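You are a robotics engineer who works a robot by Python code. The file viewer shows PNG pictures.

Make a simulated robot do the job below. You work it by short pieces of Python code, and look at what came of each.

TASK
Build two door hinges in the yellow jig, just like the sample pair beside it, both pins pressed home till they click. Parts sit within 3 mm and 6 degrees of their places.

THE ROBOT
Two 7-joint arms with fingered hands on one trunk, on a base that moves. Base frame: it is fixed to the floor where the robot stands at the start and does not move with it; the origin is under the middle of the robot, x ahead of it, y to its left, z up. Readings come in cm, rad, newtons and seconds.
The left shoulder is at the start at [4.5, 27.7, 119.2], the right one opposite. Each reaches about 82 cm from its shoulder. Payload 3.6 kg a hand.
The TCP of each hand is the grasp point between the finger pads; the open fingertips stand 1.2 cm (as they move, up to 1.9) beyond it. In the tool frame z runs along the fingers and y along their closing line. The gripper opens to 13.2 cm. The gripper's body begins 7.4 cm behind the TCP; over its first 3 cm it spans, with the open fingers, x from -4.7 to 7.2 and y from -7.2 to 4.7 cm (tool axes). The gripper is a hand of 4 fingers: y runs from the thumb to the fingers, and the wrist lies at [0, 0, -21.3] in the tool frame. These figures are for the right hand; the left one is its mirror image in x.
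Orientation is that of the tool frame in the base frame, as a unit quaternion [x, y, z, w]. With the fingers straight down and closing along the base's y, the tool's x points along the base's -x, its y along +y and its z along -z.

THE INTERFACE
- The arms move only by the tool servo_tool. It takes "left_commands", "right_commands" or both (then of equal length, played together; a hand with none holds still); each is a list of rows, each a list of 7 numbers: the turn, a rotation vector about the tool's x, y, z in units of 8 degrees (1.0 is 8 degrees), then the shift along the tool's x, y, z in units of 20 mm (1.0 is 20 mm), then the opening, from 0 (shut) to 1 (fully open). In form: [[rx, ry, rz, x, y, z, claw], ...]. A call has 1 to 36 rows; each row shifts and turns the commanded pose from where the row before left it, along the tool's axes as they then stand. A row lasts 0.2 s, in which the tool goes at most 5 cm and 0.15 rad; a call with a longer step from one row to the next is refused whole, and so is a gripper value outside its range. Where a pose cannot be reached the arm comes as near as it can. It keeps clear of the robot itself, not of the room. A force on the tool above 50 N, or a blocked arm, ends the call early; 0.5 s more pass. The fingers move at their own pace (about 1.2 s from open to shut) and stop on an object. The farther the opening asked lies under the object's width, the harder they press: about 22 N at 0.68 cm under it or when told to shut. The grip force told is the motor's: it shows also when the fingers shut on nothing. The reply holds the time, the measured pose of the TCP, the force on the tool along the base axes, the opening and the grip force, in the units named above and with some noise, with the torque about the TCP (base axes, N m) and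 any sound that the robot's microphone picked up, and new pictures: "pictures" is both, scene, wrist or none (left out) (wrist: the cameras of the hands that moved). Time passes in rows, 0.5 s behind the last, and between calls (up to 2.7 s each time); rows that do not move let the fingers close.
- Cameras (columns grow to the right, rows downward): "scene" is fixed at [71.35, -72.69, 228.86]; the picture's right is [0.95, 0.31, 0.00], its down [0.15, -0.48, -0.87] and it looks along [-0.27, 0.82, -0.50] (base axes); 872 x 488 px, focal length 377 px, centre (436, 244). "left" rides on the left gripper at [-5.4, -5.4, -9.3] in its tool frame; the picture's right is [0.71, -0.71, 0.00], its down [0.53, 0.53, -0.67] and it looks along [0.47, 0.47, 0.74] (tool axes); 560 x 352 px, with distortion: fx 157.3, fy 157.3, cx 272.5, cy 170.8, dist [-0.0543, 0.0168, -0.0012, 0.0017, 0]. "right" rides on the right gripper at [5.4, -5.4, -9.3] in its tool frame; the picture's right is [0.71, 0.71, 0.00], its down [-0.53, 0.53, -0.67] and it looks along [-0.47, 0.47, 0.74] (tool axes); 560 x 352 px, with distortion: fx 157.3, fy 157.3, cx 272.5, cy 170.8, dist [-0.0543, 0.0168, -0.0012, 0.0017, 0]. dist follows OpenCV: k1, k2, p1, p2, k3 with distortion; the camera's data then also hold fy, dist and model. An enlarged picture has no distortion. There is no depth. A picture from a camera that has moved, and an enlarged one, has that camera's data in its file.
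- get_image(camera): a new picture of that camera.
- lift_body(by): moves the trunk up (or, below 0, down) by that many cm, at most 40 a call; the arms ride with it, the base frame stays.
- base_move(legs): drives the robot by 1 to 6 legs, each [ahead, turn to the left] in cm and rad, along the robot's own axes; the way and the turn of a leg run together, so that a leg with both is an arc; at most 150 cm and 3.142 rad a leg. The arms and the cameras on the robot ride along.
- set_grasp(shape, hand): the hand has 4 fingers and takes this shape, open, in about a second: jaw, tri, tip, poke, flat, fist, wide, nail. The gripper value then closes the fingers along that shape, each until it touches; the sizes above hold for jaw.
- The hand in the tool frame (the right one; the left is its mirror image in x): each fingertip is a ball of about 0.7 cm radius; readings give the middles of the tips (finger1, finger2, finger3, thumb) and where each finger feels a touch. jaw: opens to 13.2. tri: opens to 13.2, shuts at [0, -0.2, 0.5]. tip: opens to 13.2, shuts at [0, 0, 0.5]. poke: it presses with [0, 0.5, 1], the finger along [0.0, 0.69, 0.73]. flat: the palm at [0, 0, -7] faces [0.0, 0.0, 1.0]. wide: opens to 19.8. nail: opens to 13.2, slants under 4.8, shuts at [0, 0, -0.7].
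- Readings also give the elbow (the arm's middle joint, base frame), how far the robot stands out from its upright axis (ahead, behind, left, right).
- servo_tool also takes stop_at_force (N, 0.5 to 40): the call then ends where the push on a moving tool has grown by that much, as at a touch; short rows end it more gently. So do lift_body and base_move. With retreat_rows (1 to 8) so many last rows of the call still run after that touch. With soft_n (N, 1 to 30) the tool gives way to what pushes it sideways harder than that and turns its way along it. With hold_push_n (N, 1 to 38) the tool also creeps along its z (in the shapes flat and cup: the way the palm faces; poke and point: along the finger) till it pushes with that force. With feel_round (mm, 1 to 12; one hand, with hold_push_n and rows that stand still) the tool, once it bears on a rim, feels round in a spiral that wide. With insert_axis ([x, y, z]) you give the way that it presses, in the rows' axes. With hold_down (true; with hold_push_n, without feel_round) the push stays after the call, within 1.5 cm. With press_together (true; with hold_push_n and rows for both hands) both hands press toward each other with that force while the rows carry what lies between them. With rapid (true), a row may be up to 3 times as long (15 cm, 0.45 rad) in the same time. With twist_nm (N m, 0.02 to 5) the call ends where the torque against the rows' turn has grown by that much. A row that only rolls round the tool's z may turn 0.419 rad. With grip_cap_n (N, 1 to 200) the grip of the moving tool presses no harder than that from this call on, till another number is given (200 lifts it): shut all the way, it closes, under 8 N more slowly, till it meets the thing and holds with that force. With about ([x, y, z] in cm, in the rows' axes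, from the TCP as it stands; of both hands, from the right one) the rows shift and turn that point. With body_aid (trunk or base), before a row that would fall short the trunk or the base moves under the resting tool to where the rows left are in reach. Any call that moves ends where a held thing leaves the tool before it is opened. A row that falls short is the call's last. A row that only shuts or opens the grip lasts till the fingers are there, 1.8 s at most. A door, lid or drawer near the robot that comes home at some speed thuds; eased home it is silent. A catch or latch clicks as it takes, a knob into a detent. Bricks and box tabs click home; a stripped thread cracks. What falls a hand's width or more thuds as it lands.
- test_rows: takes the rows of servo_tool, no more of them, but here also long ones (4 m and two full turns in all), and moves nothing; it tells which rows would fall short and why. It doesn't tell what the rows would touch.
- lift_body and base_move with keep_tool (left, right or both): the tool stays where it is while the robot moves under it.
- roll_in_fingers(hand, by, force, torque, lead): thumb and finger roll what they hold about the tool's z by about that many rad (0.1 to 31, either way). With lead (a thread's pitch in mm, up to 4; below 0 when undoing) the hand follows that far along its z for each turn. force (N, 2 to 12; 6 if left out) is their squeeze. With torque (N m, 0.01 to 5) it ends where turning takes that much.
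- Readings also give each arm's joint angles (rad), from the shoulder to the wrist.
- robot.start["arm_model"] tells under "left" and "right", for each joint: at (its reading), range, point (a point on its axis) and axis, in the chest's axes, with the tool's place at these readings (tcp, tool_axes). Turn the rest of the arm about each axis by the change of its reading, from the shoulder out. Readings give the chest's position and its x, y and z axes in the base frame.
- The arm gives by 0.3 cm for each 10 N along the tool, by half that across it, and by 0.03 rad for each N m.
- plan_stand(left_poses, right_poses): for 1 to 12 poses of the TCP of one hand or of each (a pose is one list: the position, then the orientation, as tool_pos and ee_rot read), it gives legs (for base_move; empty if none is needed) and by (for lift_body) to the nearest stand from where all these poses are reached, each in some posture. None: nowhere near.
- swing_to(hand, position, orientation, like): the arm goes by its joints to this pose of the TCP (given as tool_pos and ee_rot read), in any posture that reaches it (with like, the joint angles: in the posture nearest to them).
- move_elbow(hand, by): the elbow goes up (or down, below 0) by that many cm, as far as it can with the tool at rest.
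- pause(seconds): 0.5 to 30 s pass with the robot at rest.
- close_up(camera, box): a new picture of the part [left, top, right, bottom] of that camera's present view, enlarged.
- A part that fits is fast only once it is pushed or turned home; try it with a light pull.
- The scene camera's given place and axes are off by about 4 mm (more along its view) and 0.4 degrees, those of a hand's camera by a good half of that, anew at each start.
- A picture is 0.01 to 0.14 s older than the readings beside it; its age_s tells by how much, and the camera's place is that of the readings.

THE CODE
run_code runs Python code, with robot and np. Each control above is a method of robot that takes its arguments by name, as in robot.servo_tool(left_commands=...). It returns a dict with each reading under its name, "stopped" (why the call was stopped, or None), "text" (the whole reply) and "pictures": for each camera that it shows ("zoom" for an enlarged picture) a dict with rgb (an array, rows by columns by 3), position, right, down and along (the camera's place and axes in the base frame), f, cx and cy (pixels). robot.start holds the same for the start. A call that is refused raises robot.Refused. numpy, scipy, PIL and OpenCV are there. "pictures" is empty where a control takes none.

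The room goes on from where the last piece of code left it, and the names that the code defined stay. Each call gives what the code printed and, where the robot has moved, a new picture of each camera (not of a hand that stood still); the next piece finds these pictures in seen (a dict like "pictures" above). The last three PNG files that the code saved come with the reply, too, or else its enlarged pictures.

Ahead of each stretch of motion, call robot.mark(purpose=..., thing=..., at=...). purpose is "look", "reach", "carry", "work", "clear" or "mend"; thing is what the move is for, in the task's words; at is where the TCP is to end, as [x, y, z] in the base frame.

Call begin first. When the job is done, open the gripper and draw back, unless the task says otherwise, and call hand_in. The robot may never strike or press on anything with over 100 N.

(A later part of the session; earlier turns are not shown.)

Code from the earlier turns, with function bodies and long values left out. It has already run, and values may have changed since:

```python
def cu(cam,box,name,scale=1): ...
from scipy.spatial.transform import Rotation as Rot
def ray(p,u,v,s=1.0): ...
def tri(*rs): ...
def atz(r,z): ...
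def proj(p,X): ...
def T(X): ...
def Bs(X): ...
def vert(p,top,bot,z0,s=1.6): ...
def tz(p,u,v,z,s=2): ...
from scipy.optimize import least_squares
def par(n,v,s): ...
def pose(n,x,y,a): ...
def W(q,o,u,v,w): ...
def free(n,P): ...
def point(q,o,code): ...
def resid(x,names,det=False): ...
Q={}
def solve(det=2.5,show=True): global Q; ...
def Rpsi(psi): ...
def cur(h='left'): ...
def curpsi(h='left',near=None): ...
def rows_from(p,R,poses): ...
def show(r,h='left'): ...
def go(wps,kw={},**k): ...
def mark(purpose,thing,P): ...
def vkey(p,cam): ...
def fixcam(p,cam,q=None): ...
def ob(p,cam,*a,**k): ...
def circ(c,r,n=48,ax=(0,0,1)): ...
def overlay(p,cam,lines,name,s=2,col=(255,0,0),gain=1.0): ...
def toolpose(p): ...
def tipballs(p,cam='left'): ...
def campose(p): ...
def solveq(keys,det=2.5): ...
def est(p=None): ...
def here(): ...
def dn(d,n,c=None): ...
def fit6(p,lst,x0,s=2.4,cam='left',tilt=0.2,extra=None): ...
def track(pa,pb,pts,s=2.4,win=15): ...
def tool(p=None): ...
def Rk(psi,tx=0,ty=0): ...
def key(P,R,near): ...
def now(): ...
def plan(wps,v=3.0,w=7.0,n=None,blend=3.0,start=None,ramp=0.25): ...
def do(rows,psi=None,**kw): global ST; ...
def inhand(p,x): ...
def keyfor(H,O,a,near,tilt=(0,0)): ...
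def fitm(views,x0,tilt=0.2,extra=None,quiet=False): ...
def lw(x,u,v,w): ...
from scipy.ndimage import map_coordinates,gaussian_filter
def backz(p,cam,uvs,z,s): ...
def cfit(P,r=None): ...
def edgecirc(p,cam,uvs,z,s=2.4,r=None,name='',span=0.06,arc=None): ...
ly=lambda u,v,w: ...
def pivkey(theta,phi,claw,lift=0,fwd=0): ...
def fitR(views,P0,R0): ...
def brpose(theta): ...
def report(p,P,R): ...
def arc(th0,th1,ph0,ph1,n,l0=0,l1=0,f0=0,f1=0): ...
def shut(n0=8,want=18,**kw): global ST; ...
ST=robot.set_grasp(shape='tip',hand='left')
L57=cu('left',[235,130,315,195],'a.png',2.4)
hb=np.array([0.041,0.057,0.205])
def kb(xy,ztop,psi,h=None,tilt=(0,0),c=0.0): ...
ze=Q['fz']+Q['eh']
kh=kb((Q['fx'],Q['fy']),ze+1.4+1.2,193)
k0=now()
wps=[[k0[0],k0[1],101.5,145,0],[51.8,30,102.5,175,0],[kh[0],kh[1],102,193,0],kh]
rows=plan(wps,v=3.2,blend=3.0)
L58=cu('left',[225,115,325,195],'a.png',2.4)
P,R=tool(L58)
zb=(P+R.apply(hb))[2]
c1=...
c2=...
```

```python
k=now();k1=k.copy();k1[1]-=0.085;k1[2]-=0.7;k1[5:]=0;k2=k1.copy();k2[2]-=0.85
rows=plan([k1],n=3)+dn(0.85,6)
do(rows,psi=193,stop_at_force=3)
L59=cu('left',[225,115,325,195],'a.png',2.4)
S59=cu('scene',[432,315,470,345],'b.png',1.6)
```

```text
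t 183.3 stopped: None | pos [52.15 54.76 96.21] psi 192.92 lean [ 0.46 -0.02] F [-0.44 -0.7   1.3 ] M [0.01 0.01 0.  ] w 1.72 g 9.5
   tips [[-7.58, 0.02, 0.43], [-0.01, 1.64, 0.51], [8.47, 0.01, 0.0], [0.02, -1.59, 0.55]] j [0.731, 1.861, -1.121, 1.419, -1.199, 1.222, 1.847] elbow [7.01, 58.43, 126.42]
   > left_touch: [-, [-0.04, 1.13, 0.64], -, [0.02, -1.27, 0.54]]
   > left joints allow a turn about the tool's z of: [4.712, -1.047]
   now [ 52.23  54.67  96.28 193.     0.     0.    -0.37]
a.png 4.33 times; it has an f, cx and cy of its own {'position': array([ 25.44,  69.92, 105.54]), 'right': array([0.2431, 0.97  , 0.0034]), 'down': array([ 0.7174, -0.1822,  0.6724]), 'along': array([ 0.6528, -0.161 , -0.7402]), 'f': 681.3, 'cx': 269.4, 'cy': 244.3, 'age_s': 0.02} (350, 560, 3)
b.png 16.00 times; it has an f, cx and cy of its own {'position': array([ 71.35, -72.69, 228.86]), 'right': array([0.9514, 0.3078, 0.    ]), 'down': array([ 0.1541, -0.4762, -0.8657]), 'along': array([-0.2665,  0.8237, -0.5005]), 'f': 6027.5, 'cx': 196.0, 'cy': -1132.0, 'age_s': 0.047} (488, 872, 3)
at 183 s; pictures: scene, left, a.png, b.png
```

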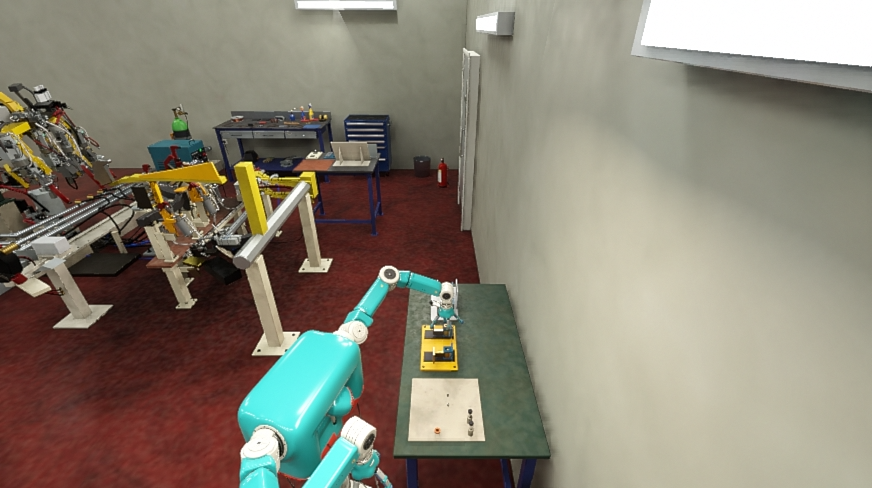

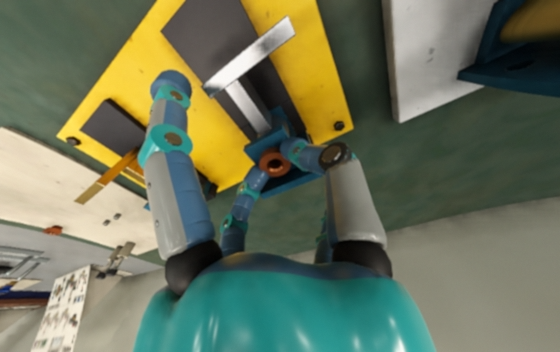

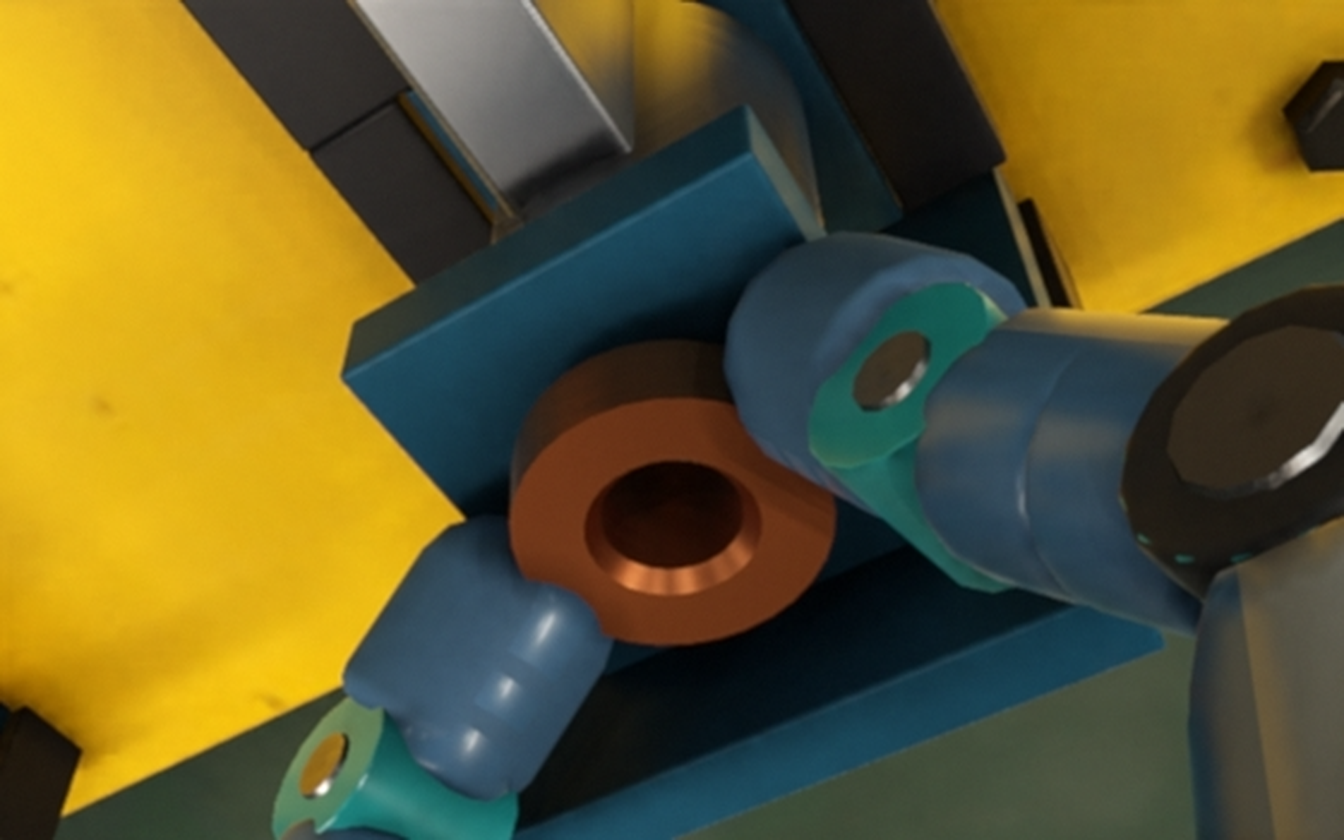

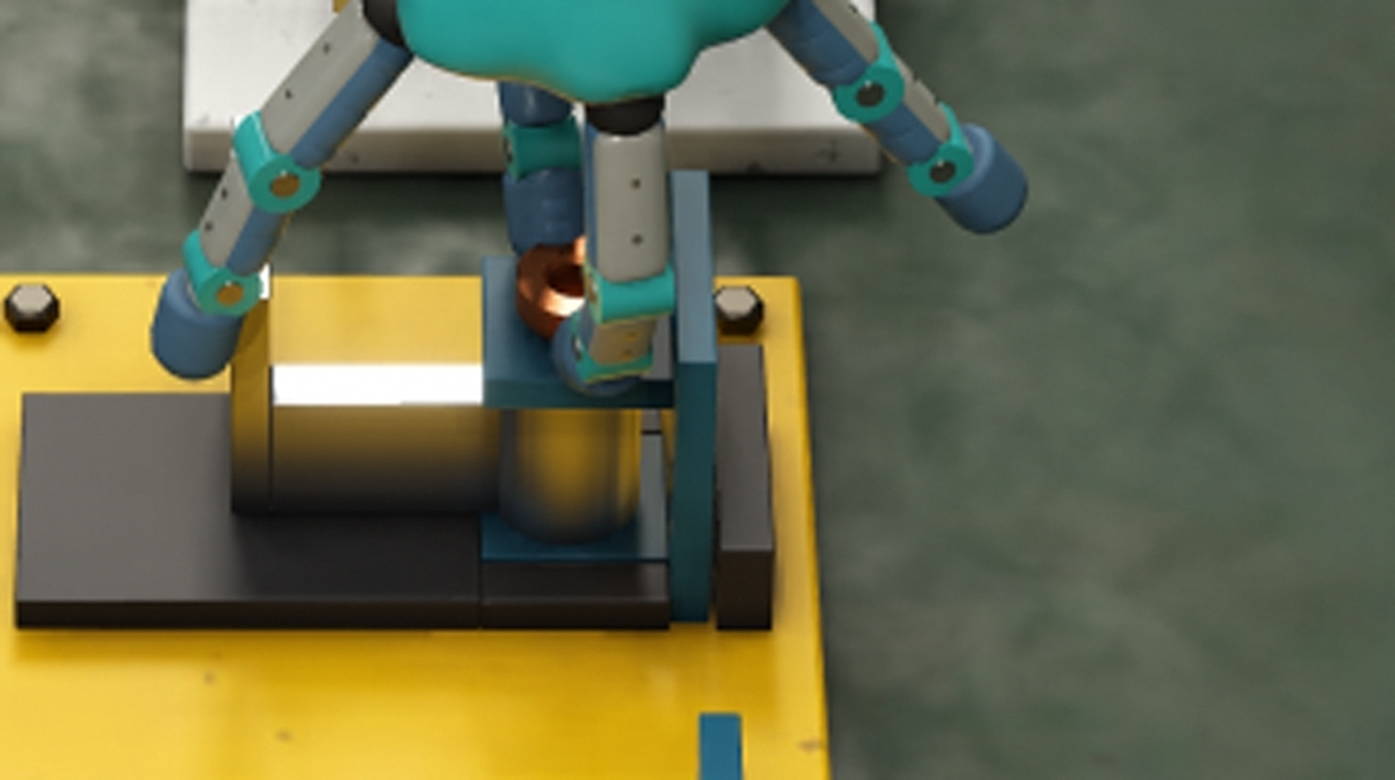

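```python
x=fitm([(L59,'left',2.4,2,[('(-ef,-ew,eh)',342,378),('(-ef,ew,eh)',751,151),('(-ef,-ew,eh-et)',353,324),('(-ef,ew,eh-et)',746,106),('(eb+pt,pw,ph)',1164,648)])],[Q['fx'],Q['fy'],Q['fz'],0],tilt=0.002)
P,R=tool(L59);pb=P+R.apply([0.053,0.05,0.205]);print('bush top',pb,'rel',pb-x[:3]-[0,0,Q['eh']])
mark('clear','bush (first)',now())
do(dn(-0.06,3,0.24),psi=193)
L60=cu('left',[225,115,325,195],'a.png',2.4)
S60=cu('scene',[432,315,470,345],'b.png',1.6)
```

```text
origin [52.172 54.606 89.564] rx,ry,yaw [-0.01 -0.01 -0.67] sd [0.02 0.02 0.03] [0.11 0.11 0.17] 
  res [-0.4 -0.5  0.   1.1  0.2  0.  -0.1 -0.5  0.3 -0.3 -0.1 -0.1]
bush top [52.29122879 54.63362803 96.07665269] rel [0.11926981 0.02763152 1.02194995]
t 185.1 stopped: None | pos [52.24 54.71 96.3 ] psi 193.03 lean [ 0.34 -0.01] F [ 0.16 -0.47 -0.5 ] M [-0.03 -0.01  0.  ] w 3.14 g 0.0
   tips [[-9.61, -0.03, -0.89], [0.02, 2.36, 0.51], [9.46, -0.01, -0.76], [0.04, -2.32, 0.63]] j [0.73, 1.861, -1.121, 1.422, -1.199, 1.22, 1.848] elbow [7.01, 58.43, 126.42]
   > left joints allow a turn about the tool's z of: [4.712, -1.047]
   now [ 52.16  54.68  96.29 193.07   0.24  -0.02  -0.37]
a.png 4.33 times; it has an f, cx and cy of its own {'position': array([ 25.37,  69.9 , 105.55]), 'right': array([0.2419, 0.9703, 0.0032]), 'down': array([ 0.7176, -0.1811,  0.6725]), 'along': array([ 0.6531, -0.1605, -0.7401]), 'f': 681.3, 'cx': 269.4, 'cy': 244.3, 'age_s': 0.037} (350, 560, 3)
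b.png 16.00 times; it has an f, cx and cy of its own {'position': array([ 71.35, -72.69, 228.86]), 'right': array([0.9514, 0.3078, 0.    ]), 'down': array([ 0.1541, -0.4762, -0.8657]), 'along': array([-0.2665,  0.8237, -0.5005]), 'f': 6027.5, 'cx': 196.0, 'cy': -1132.0, 'age_s': 0.03} (488, 872, 3)
at 185 s; pictures: scene, left, a.png, b.png
```

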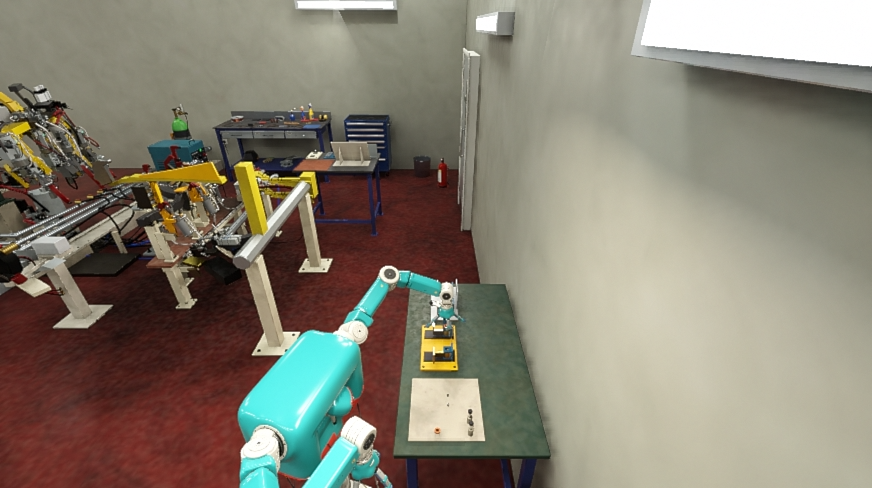

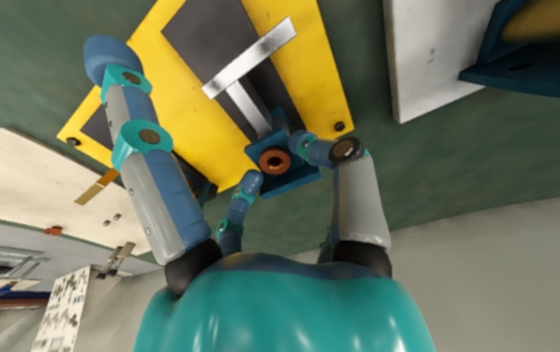

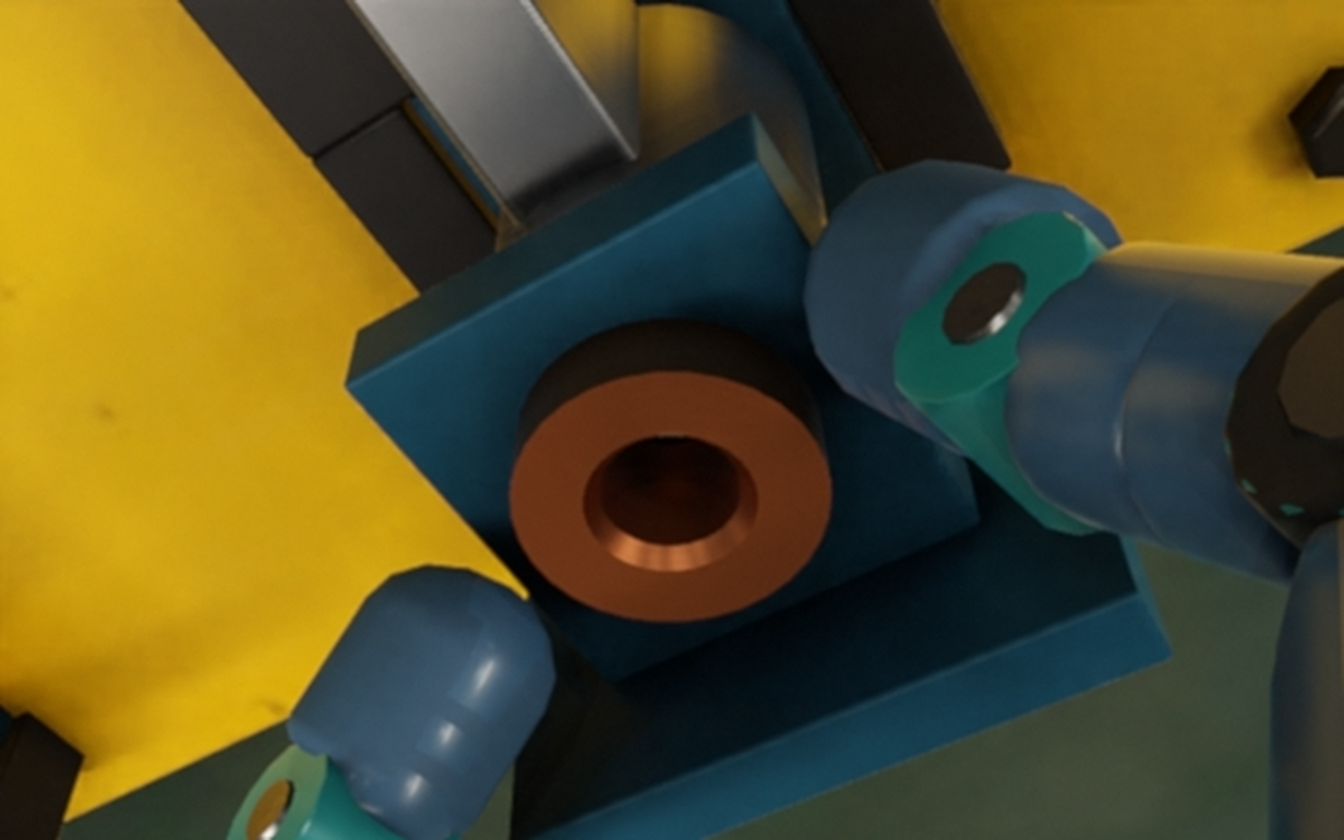

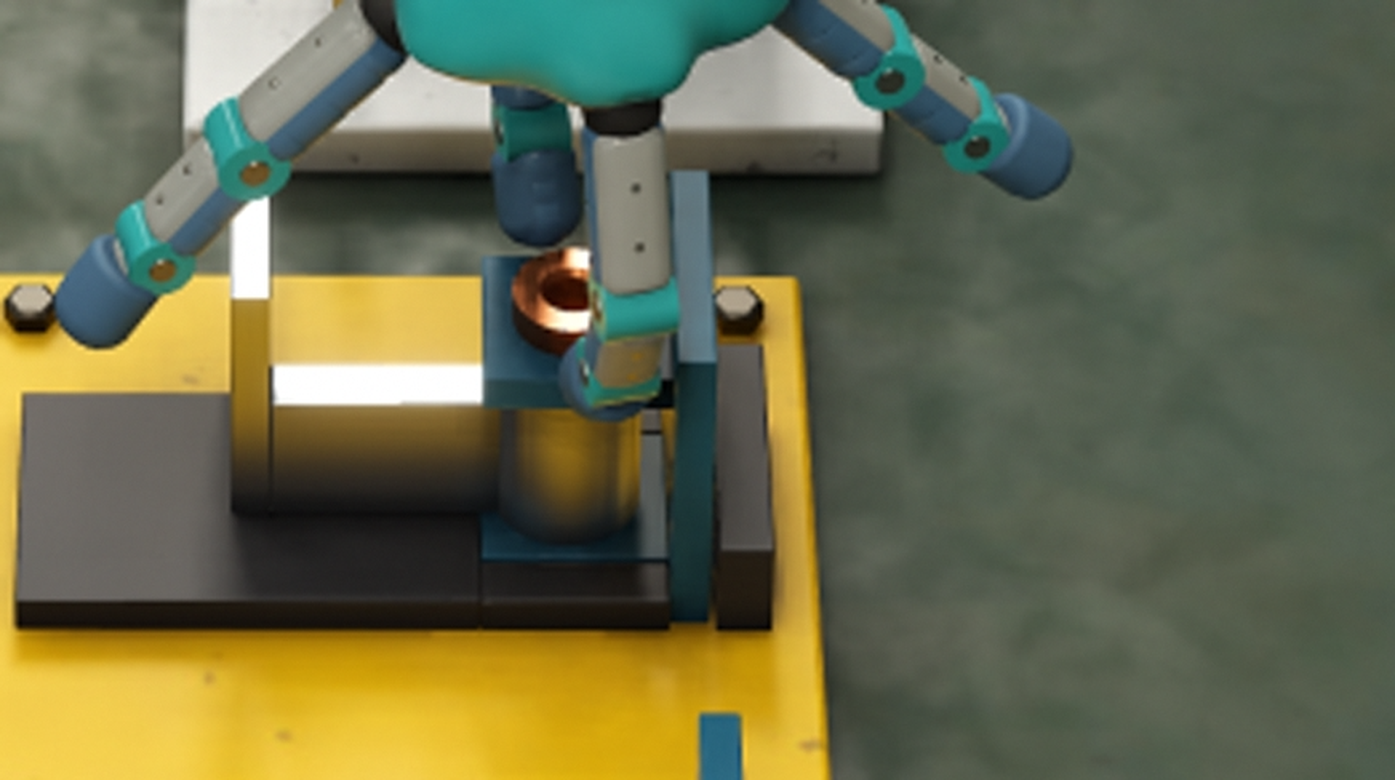

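```python
x=fitm([(L60,'left',2.4,2,[('(-ef,-ew,eh)',346,385),('(-ef,ew,eh)',757,159),('(-ef,-ew,eh-et)',357,331),('(-ef,ew,eh-et)',752,113),('(eb+pt,pw,ph)',1172,657),('(eb,pw,ph)',1137,592),('(eb,ew,eh)',978,523)])],[Q['fx'],Q['fy'],Q['fz'],0],tilt=0.002)
zE=x[2]+Q['eh']
for dz in (0.6,0.73,0.85):
    c1=edgecirc(L60,'left',[(510,495),(528,445),(580,395),(650,372),(715,374),(790,412),(830,490),(812,555),(760,600),(680,622),(600,610),(535,565)],zE+dz,name='outer %.2f'%dz);print('  rel',c1[:2]-x[:2])
c=edgecirc(L60,'left',[(530,388),(560,355),(610,328),(670,319),(730,328),(780,355)],zE,r=1.197,name='flange bottom');print(c[:2]-x[:2])
```

```text
origin [52.139 54.635 89.647] rx,ry,yaw [-0.02 -0.01 -0.6 ] sd [0.02 0.01 0.02] [0.11 0.11 0.15] 
  res [-0.4 -0.3  0.1  0.8  0.2  0.  -0.2 -0.5 -0.3 -0.6 -0.1  0.6  0.8 -0.1 -0.2 -0.1]
outer 0.60 picks [52.265 54.604  1.218] 0.007 edges [52.265 54.601  1.221] 0.002 60 / 60
  rel [ 0.12515287 -0.03358899]
outer 0.73 picks [52.172 54.657  1.201] 0.007 edges [52.172 54.655  1.204] 0.002 60 / 60
  rel [0.03296153 0.02048408]
outer 0.85 picks [52.087 54.707  1.186] 0.007 edges [52.087 54.705  1.189] 0.002 60 / 60
  rel [-0.05222032  0.07017222]
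flange bottom picks [52.191 54.635  1.197] 0.003 edges [52.193 54.646  1.197] 0.002 30 / 30
[0.05337929 0.01081006]
at 185 s; pictures: none, as the robot has not moved
```

```python
k0=now();kg=[47.27,1.14,90.33,165,0.28]
wps=[[k0[0],k0[1],102,193,0.24],[50,28,102.5,178,0.28],[kg[0],kg[1],98.5,165,0.28],kg]
rows=plan(wps,v=3.4,blend=3.0)
print(len(rows)); t=robot.test_rows(left_commands=rows)['text'];print(t)
assert 'every row is in reach' in t
mark('reach','bush (second)',kg)
do(rows,psi=165)
L61=cu('left',[235,130,315,195],'a.png',2.4)
```

```text
24
every row is in reach
left fingertips at the last pose, as now bent (base frame): [[35.0, 15.1, 91.2], [44.7, 13.3, 89.8], [54.1, 16.1, 91.1], [44.5, 17.9, 89.7]]
t 190.2 stopped: None | pos [47.25  1.12 90.33] psi 165.17 lean [-0.28 -0.16] F [0.32 0.   0.2 ] M [ 0.02 -0.02  0.01] w 3.51 g 0.0
   tips [[-9.61, -0.03, -0.89], [0.01, 2.55, 0.5], [9.46, -0.01, -0.76], [0.0, -2.54, 0.65]] j [1.19, 0.759, -1.154, 1.77, -1.777, 1.573, 2.836] elbow [31.57, 41.69, 112.28]
   > left joints allow a turn about the tool's z of: [5.76, -0.175]
   now [ 47.25   1.21  90.21 165.16   0.28  -0.12   0.24]
a.png 5.35 times; it has an f, cx and cy of its own {'position': array([38.96, 20.8 , 99.51]), 'right': array([ 0.668 ,  0.7441, -0.0048]), 'down': array([ 0.5558, -0.4947,  0.6682]), 'along': array([ 0.4949, -0.449 , -0.744 ]), 'f': 841.0, 'cx': 266.9, 'cy': 219.4, 'age_s': 0.032} (350, 560, 3)
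at 190 s; pictures: scene, left, a.png
```

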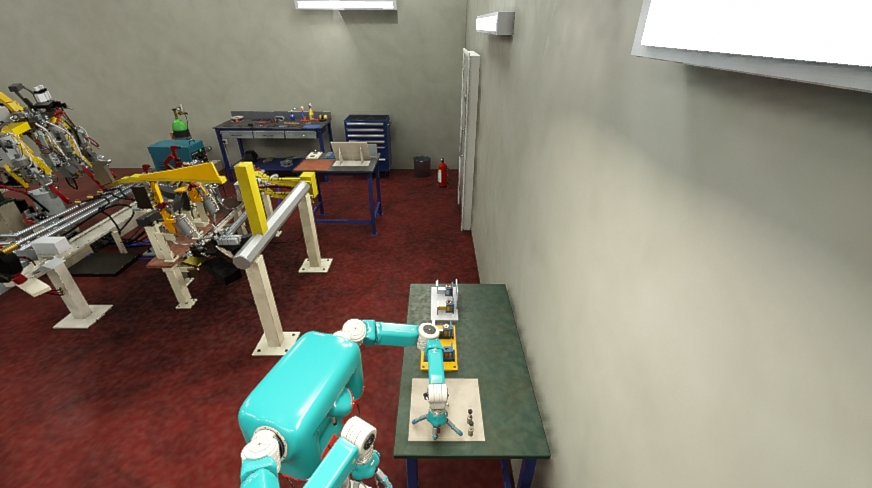

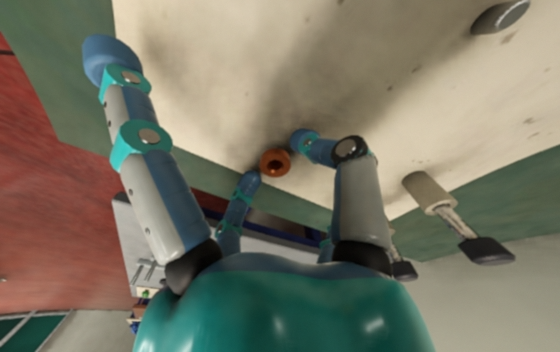

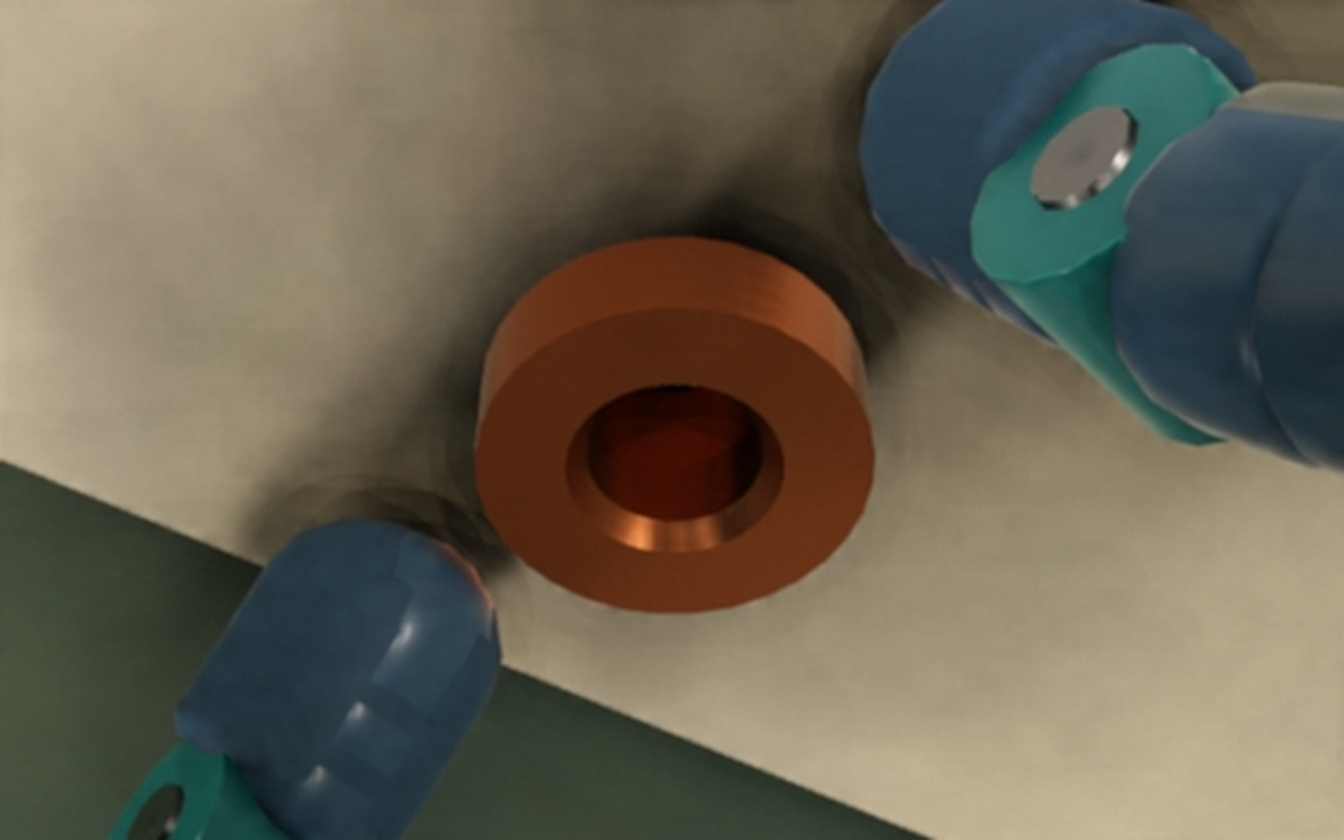

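```python
ok=shut(3,want=8,grip_cap_n=10)
L62=cu('left',[235,130,315,195],'a.png',2.4)
assert ok and 1.5<ST['left_gripper_width']<2.0
hb=np.array([0.06,0.05,0.16])
kh=kb((Q['nx'],Q['ny']-0.04),ze+1.4+1.2,167)
k0=now()
wps=[[k0[0],k0[1],99,165,0],[50.5,26,102,166,0],[kh[0],kh[1],101.5,167,0],kh]
rows=plan(wps,v=3.2,blend=3.0)
t=robot.test_rows(left_commands=rows)['text'];print(len(rows),t)
assert 'every row is in reach' in t
mark('carry','bush (second) to the near bracket',kb((Q['nx'],Q['ny']),ze+1.1,167))
do(rows,psi=167)
L63=cu('left',[225,115,325,195],'b.png',2.4)
S63=cu('scene',[432,337,470,367],'c.png',1.6)
```

```text
t 192.1 stopped: None | pos [47.24  1.11 90.35] psi 165.17 lean [-0.28 -0.16] F [0.63 0.01 0.4 ] M [ 0.01 -0.03 -0.01] w 1.77 g 10.0
   tips [[-8.23, 0.0, 0.11], [-0.03, 1.76, 0.4], [8.1, -0.02, 0.25], [0.14, -1.38, 0.45]] j [1.19, 0.759, -1.152, 1.77, -1.777, 1.573, 2.836] elbow [31.57, 41.69, 112.28]
   > left_mean force: [0.0, 0.26, 0.09]
   > left_touch: [-, [-0.02, 1.26, 0.5], -, [-0.02, -1.02, 0.49]]
   > right_mean force: [0.26, -0.23, -0.07]
   > left joints allow a turn about the tool's z of: [5.76, -0.175]
a.png 5.35 times; it has an f, cx and cy of its own {'position': array([38.94, 20.79, 99.53]), 'right': array([ 0.6684,  0.7437, -0.0047]), 'down': array([ 0.5554, -0.495 ,  0.6683]), 'along': array([ 0.4947, -0.4493, -0.7438]), 'f': 841.0, 'cx': 266.9, 'cy': 219.4, 'age_s': 0.032} (350, 560, 3)
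20 every row is in reach
left fingertips at the last pose, as now bent (base frame): [[29.3, 53.0, 97.8], [37.6, 52.0, 97.4], [45.6, 54.4, 97.8], [37.4, 55.1, 97.4]]
t 196.5 stopped: None | pos [52.13 39.64 98.01] psi 166.89 lean [0.03 0.11] F [-0.91 -0.55 -0.1 ] M [ 0.03 -0.02 -0.01] w 1.77 g 10.7
   tips [[-7.65, -0.01, 0.4], [-0.03, 1.76, 0.4], [7.6, 0.02, 0.4], [0.14, -1.38, 0.45]] j [0.782, 1.763, -0.899, 1.791, -1.389, 1.374, 1.92] elbow [9.29, 58.2, 124.49]
   > left_touch: [-, [0.03, 1.27, 0.5], -, [0.0, -1.04, 0.55]]
   > left joints allow a turn about the tool's z of: [4.887, -1.047]
   now [ 52.03  39.64  97.89 166.8    0.     0.18  -0.02]
b.png 4.33 times; it has an f, cx and cy of its own {'position': array([ 31.51,  58.61, 107.21]), 'right': array([0.6464, 0.763 , 0.002 ]), 'down': array([ 0.5679, -0.4829,  0.6665]), 'along': array([ 0.5096, -0.4297, -0.7455]), 'f': 681.3, 'cx': 269.4, 'cy': 244.3, 'age_s': 0.033} (350, 560, 3)
c.png 16.00 times; it has an f, cx and cy of its own {'position': array([ 71.35, -72.69, 228.86]), 'right': array([0.9514, 0.3078, 0.    ]), 'down': array([ 0.1541, -0.4762, -0.8657]), 'along': array([-0.2665,  0.8237, -0.5005]), 'f': 6027.5, 'cx': 196.0, 'cy': -1484.0, 'age_s': 0.027} (488, 872, 3)
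at 197 s; pictures: scene, left, a.png, b.png, c.png
```

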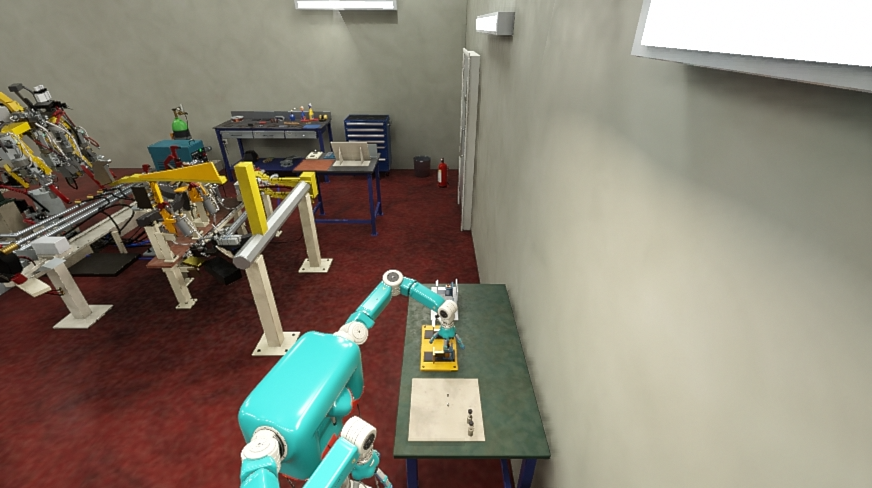

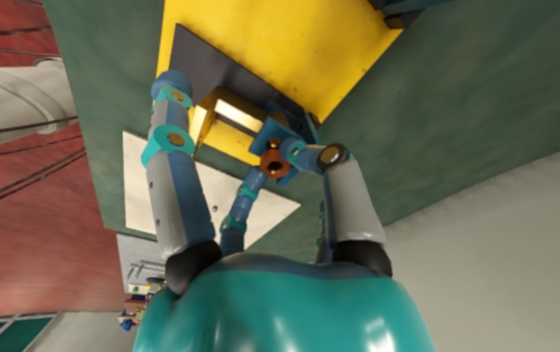

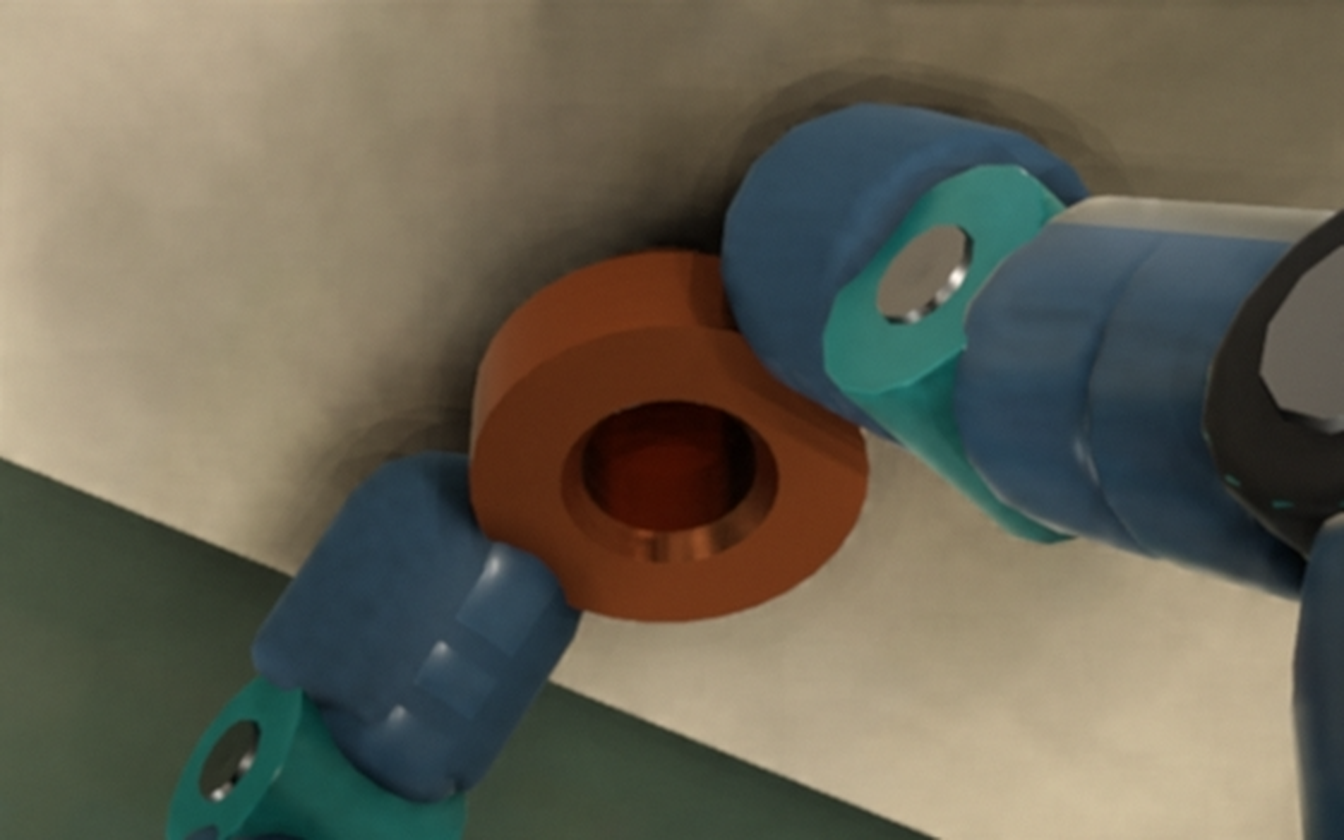

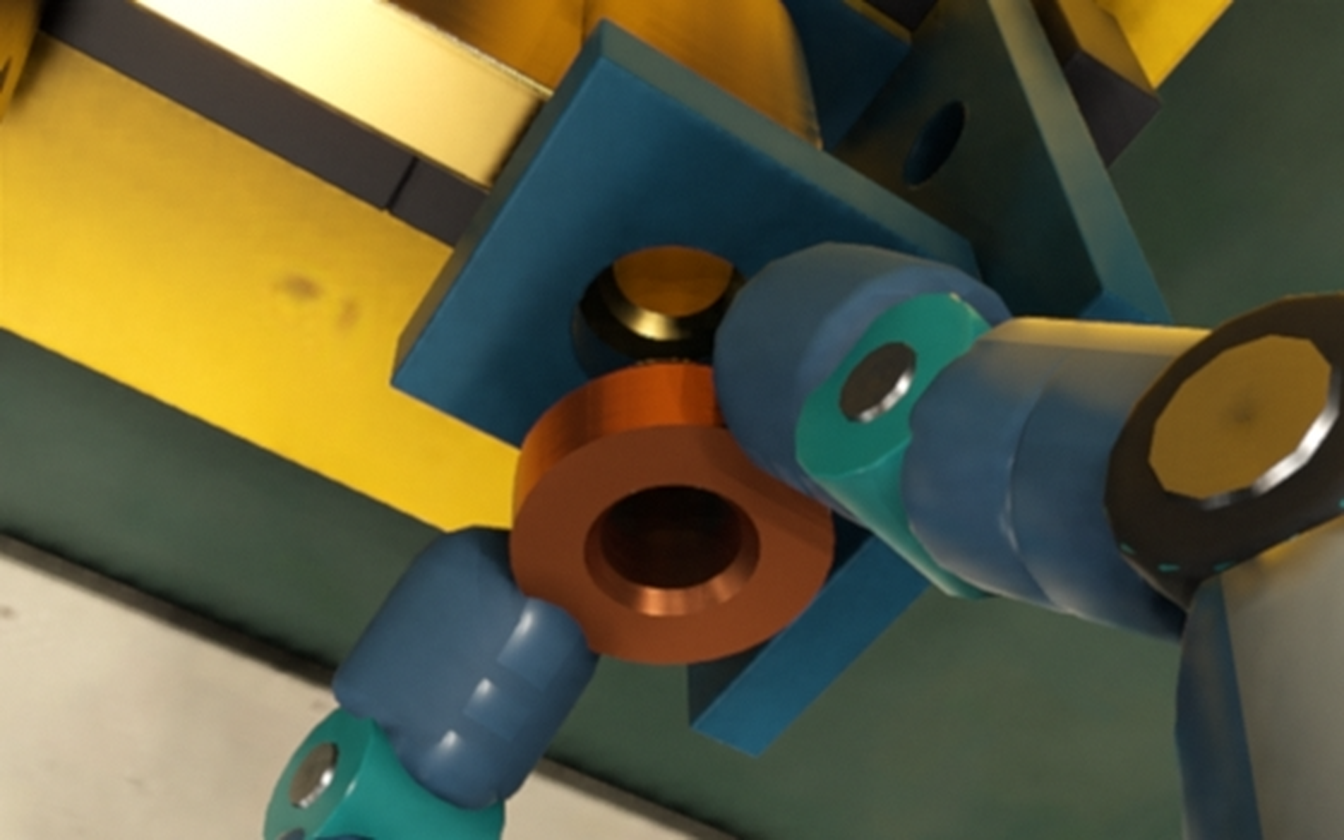

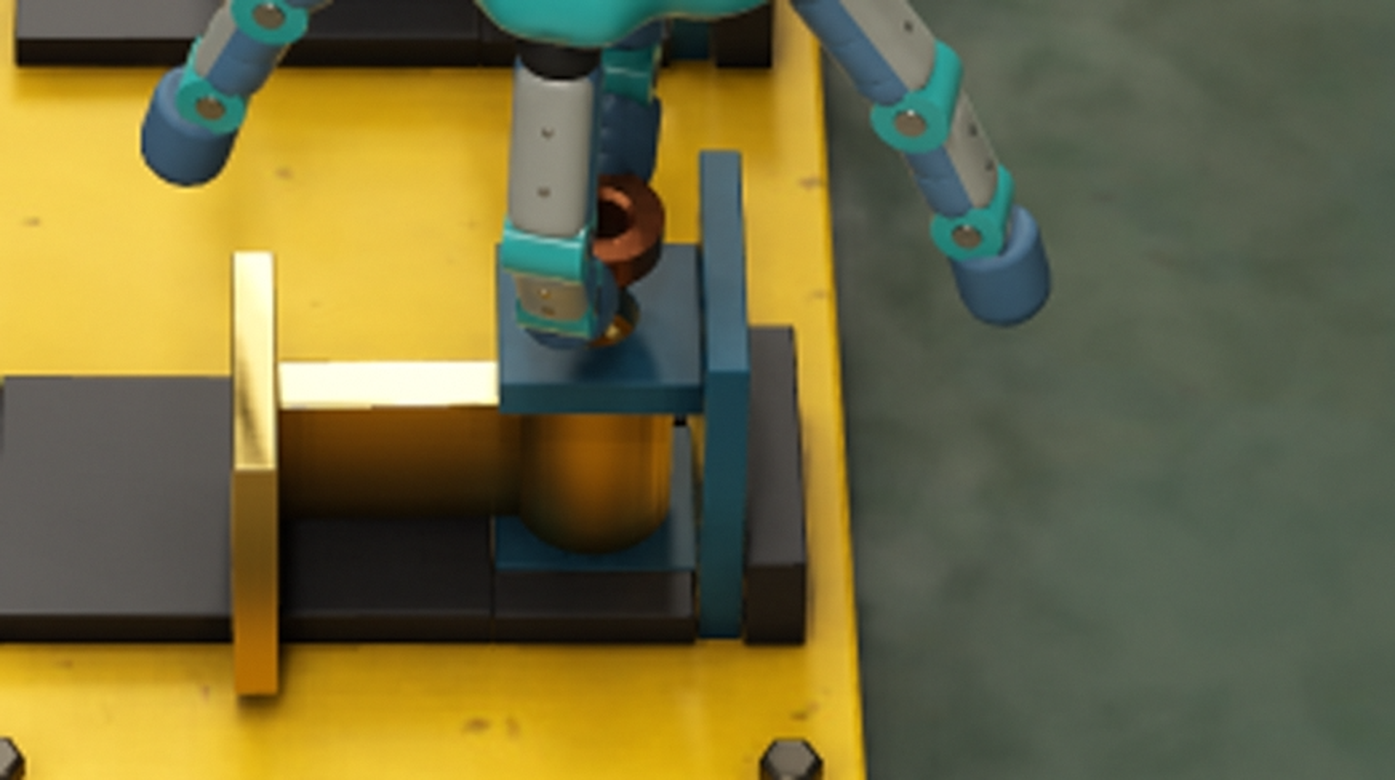

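```python
def refine(p,picks,s=2.4,span=7):
    """picks along a closed/open curve -> sub-pixel edge points along the local normal"""
    img=gaussian_filter(p['rgb'].astype(float),(0.7,0.7,0));picks=np.array(picks,float);c=picks.mean(0);out=[]
    for i,q in enumerate(picks):
        a=picks[max(i-1,0)];b=picks[min(i+1,len(picks)-1)];t=(b-a)/np.linalg.norm(b-a);n=np.array([t[1],-t[0]])
        d=np.linspace(-span,span,57);uv=(q+d[:,None]*n)/s-0.5
        v=np.stack([map_coordinates(img[...,k],[uv[:,1],uv[:,0]],order=3,mode='nearest',prefilter=False) for k in range(3)],1)
        j=np.linalg.norm(np.gradient(v,axis=0),axis=1)[1:-1].argmax()+1;out.append(q+d[j]*n)
    return np.array(out)
def fitcirc(p,cam,circs,x0,s=2.4,sig=0.3):
    """circs: (radius, offset along axis, points). returns top centre and axis"""
    pp=fixcam(p,cam);A=np.linspace(0,2*np.pi,721)
    def f(x):
        Rr=Rot.from_rotvec([x[3],x[4],0]);r=[]
        for rad,dz,pts in circs:
            uv=proj(pp,Bs(x[:3]+Rr.apply(np.stack([rad*np.cos(A),rad*np.sin(A),np.full_like(A,dz)],1))))*s
            for q in pts:
                i=np.linalg.norm(uv[:-1]-q,axis=1).argmin();t=uv[i+1]-uv[i];t/=np.linalg.norm(t);d=q-uv[i];r.append(d[0]*t[1]-d[1]*t[0])
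        return np.r_[r,x[3]/sig,x[4]/sig]
    r=least_squares(f,[*x0,0,0],diff_step=None);sd=np.sqrt(np.diag(np.linalg.inv(r.jac.T@r.jac)))
    print('centre',np.round(r.x[:3],3),'rx,ry',np.round(np.degrees(r.x[3:]),1),'sd',np.round(sd[:3],2),np.round(np.degrees(sd[3:]),1),'rms',r.fun.std().round(2))
    return r.x
for p,top,ch,bot in [(L58,[(512,520),(530,470),(580,420),(650,397),(715,398)],[(586,525),(605,485),(650,462),(710,462),(750,492),(760,530),(735,572),(670,595),(610,572)],[(525,425),(550,385),(600,352),(660,339),(715,343)]),
                     (L63,[(511,545),(525,500),(570,452),(640,427),(715,426)],[(585,550),(603,510),(650,486),(710,488),(748,515),(759,550),(735,592),(670,614),(610,592)],[(523,445),(550,405),(600,376),(660,364),(708,365)])]:
    t2=[(835,520),(815,580),(760,625),(690,646),(630,641)] if p is L58 else [(833,545),(815,595),(765,640),(690,662),(620,658)]
    P,R=tool(p)
    xx=fitcirc(p,'left',[(1.197,0,np.r_[refine(p,top),refine(p,t2)]),(0.655,0,refine(p,ch)),(1.197,-0.75,refine(p,bot))],P-[0,0,0.2])
    ax=Rot.from_rotvec([xx[3],xx[4],0]).apply([0,0,1]);print(' in hand',R.inv().apply(xx[:3]-P),R.inv().apply(-ax),'stem bottom',xx[:3]-1.4*ax)
x=fitm([(L63,'left',2.4,2,[('(-ef,-ew,eh)',391,384),('(-ef,ew,eh)',604,57),('(-ef,ew,eh-et)',604,17),('(eb+pt,-pw,ph)',757,756),('(eb,-pw,ph)',691,727),('(eb,pw,ph)',1102,290)])],[Q['nx'],Q['ny'],Q['nz'],0],tilt=0.002)
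ch=edgecirc(L63,'left',[(580,365),(572,320),(590,280),(625,255),(675,245),(715,252),(738,268)],x[2]+Q['eh'],name='hole')
print(now())
```

```text
centre [52.247 54.744 97.504] rx,ry [0.1 0.2] sd [0.01 0.01 0.02] [0.4 0.3] rms 1.86
 in hand [0.06312726 0.05403898 0.21854105] [ 0.0010087  -0.0035524   0.99999318] stem bottom [52.24227467 54.74805934 96.10443652]
centre [52.16  39.419 97.736] rx,ry [0.7 1.6] sd [0.01 0.01 0.02] [0.3 0.3] rms 0.73
 in hand [0.18041735 0.18592637 0.15512946] [-0.03004031 -0.00312541  0.9995438 ] stem bottom [52.12108036 39.43690594 96.33617325]
origin [52.038 39.621 89.587] rx,ry,yaw [-0.02 -0.01 -0.63] sd [0.02 0.02 0.03] [0.11 0.11 0.14] 
  res [ 0.4  0.1 -0.8 -0.2 -0.   0.4 -0.2 -0.3 -0.2 -0.4  0.8  0.3 -0.2 -0.1]
hole picks [52.067 39.609  0.849] 0.004 edges [52.07  39.595  0.848] 0.007 34 / 35
[ 52.02716745  39.64032217  97.89127717 166.80226437   0.           0.18163607  -0.02419974]
at 197 s; pictures: none, as the robot has not moved
```

```python
k=now();k1=k.copy();k1[0]-=0.075;k1[1]+=0.175;k1[2]-=0.8
rows=plan([k1],n=3)+dn(0.92,6)
do(rows,psi=167,stop_at_force=3)
L64=cu('left',[225,115,325,195],'a.png',2.4)
```

```text
t 198.9 stopped: None | pos [52.09 39.71 96.36] psi 166.89 lean [0.06 0.22] F [-1.26 -0.01  1.9 ] M [-0.04 -0.02  0.02] w 1.81 g 9.9
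   tips [[-7.65, -0.01, 0.4], [-0.03, 1.76, 0.4], [7.6, 0.02, 0.4], [0.14, -1.38, 0.45]] j [0.756, 1.751, -0.913, 1.787, -1.408, 1.337, 1.92] elbow [9.36, 58.46, 124.08]
   > left_touch: [-, [-0.02, 1.33, 0.55], -, [0.0, -1.19, 0.61]]
   > left joints allow a turn about the tool's z of: [4.887, -1.047]
   now [ 52.05  39.75  96.25 166.76   0.     0.23  -0.1 ]
a.png 4.33 times; it has an f, cx and cy of its own {'position': array([ 31.49,  58.71, 105.57]), 'right': array([0.647 , 0.7626, 0.0035]), 'down': array([ 0.5669, -0.4841,  0.6665]), 'along': array([ 0.51  , -0.4292, -0.7455]), 'f': 681.3, 'cx': 269.4, 'cy': 244.3, 'age_s': 0.034} (350, 560, 3)
at 199 s; pictures: scene, left, a.png
```

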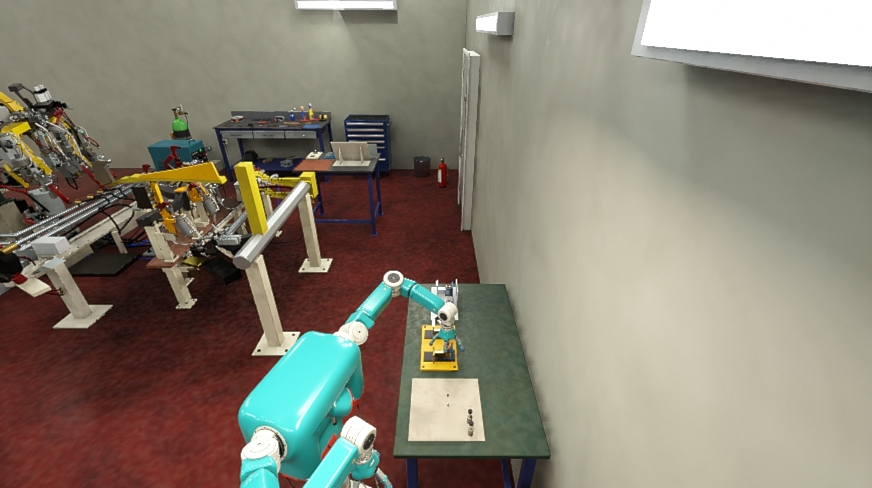

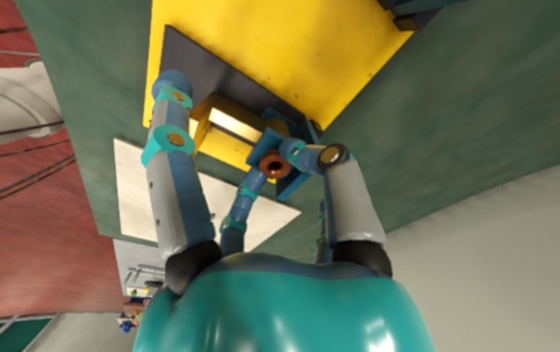

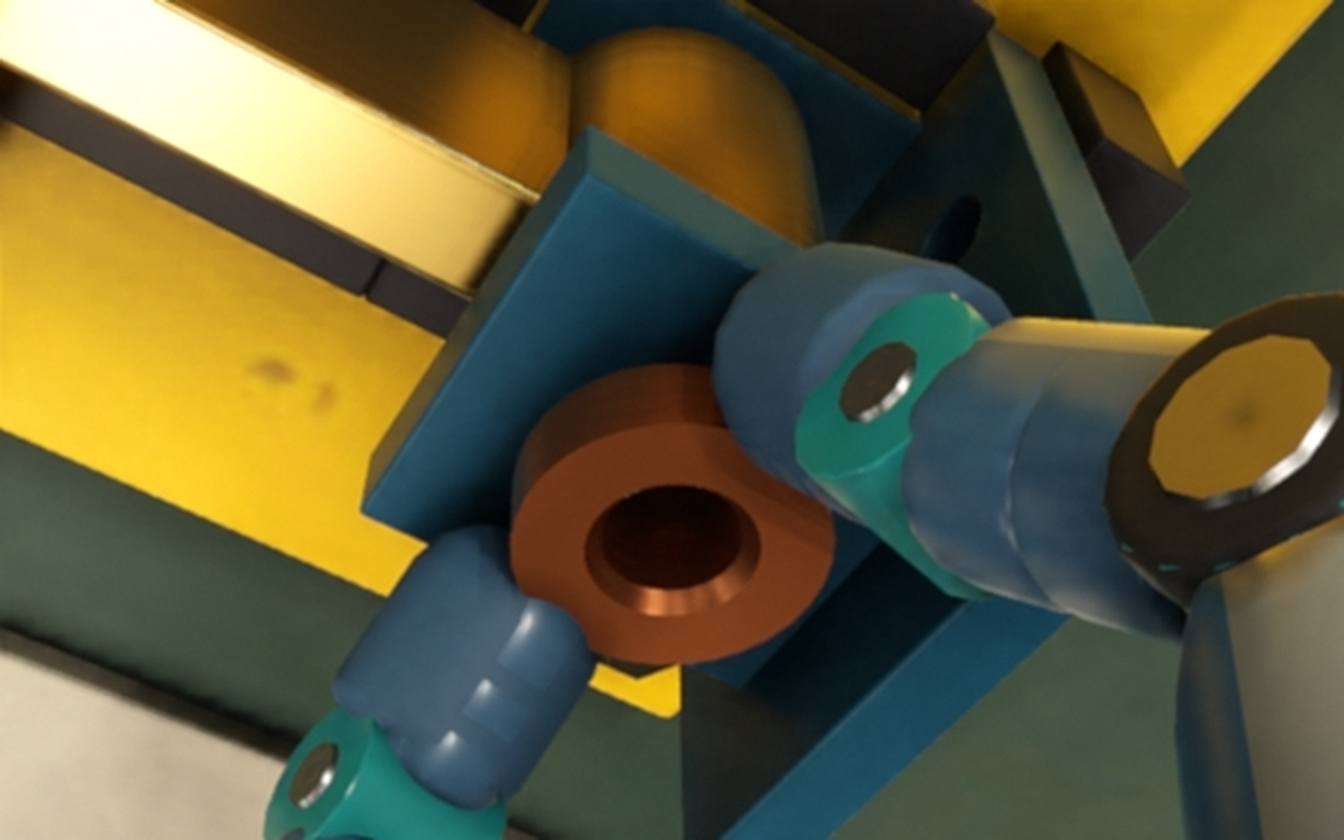

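```python
mark('clear','bush (second)',now())
do(dn(-0.08,3,0.24),psi=167)
L65=cu('left',[225,115,325,195],'a.png',2.4)
S65=cu('scene',[425,315,475,370],'b.png',1.6)
S66=cu('scene',[455,403,487,441],'c.png',1.6)
```

```text
t 200.6 stopped: None | pos [52.07 39.73 96.44] psi 166.89 lean [0.06 0.22] F [ 0.76 -0.56  0.1 ] M [ 0.03 -0.02 -0.03] w 3.23 g 0.1
   tips [[-9.53, 0.01, -0.78], [0.0, 2.25, 0.58], [9.58, -0.05, -0.86], [0.01, -2.29, 0.62]] j [0.757, 1.752, -0.911, 1.791, -1.408, 1.337, 1.92] elbow [9.36, 58.46, 124.08]
   > left joints allow a turn about the tool's z of: [4.887, -1.047]
   now [ 51.99  39.73  96.28 166.79   0.24   0.2   -0.08]
a.png 4.33 times; it has an f, cx and cy of its own {'position': array([ 31.44,  58.68, 105.6 ]), 'right': array([0.6465, 0.7628, 0.0031]), 'down': array([ 0.5672, -0.4834,  0.6668]), 'along': array([ 0.5101, -0.4294, -0.7453]), 'f': 681.3, 'cx': 269.4, 'cy': 244.3, 'age_s': 0.034} (350, 560, 3)
b.png 8.87 times; it has an f, cx and cy of its own {'position': array([ 71.35, -72.69, 228.86]), 'right': array([0.9514, 0.3078, 0.    ]), 'down': array([ 0.1541, -0.4762, -0.8657]), 'along': array([-0.2665,  0.8237, -0.5005]), 'f': 3342.5, 'cx': 311.8, 'cy': -630.0, 'age_s': 0.027} (488, 872, 3)
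c.png 12.84 times; it has an f, cx and cy of its own {'position': array([ 71.35, -72.69, 228.86]), 'right': array([0.9514, 0.3078, 0.    ]), 'down': array([ 0.1541, -0.4762, -0.8657]), 'along': array([-0.2665,  0.8237, -0.5005]), 'f': 4837.9, 'cx': -13.5, 'cy': -2041.9, 'age_s': 0.027} (488, 872, 3)
at 201 s; pictures: scene, left, a.png, b.png, c.png
```

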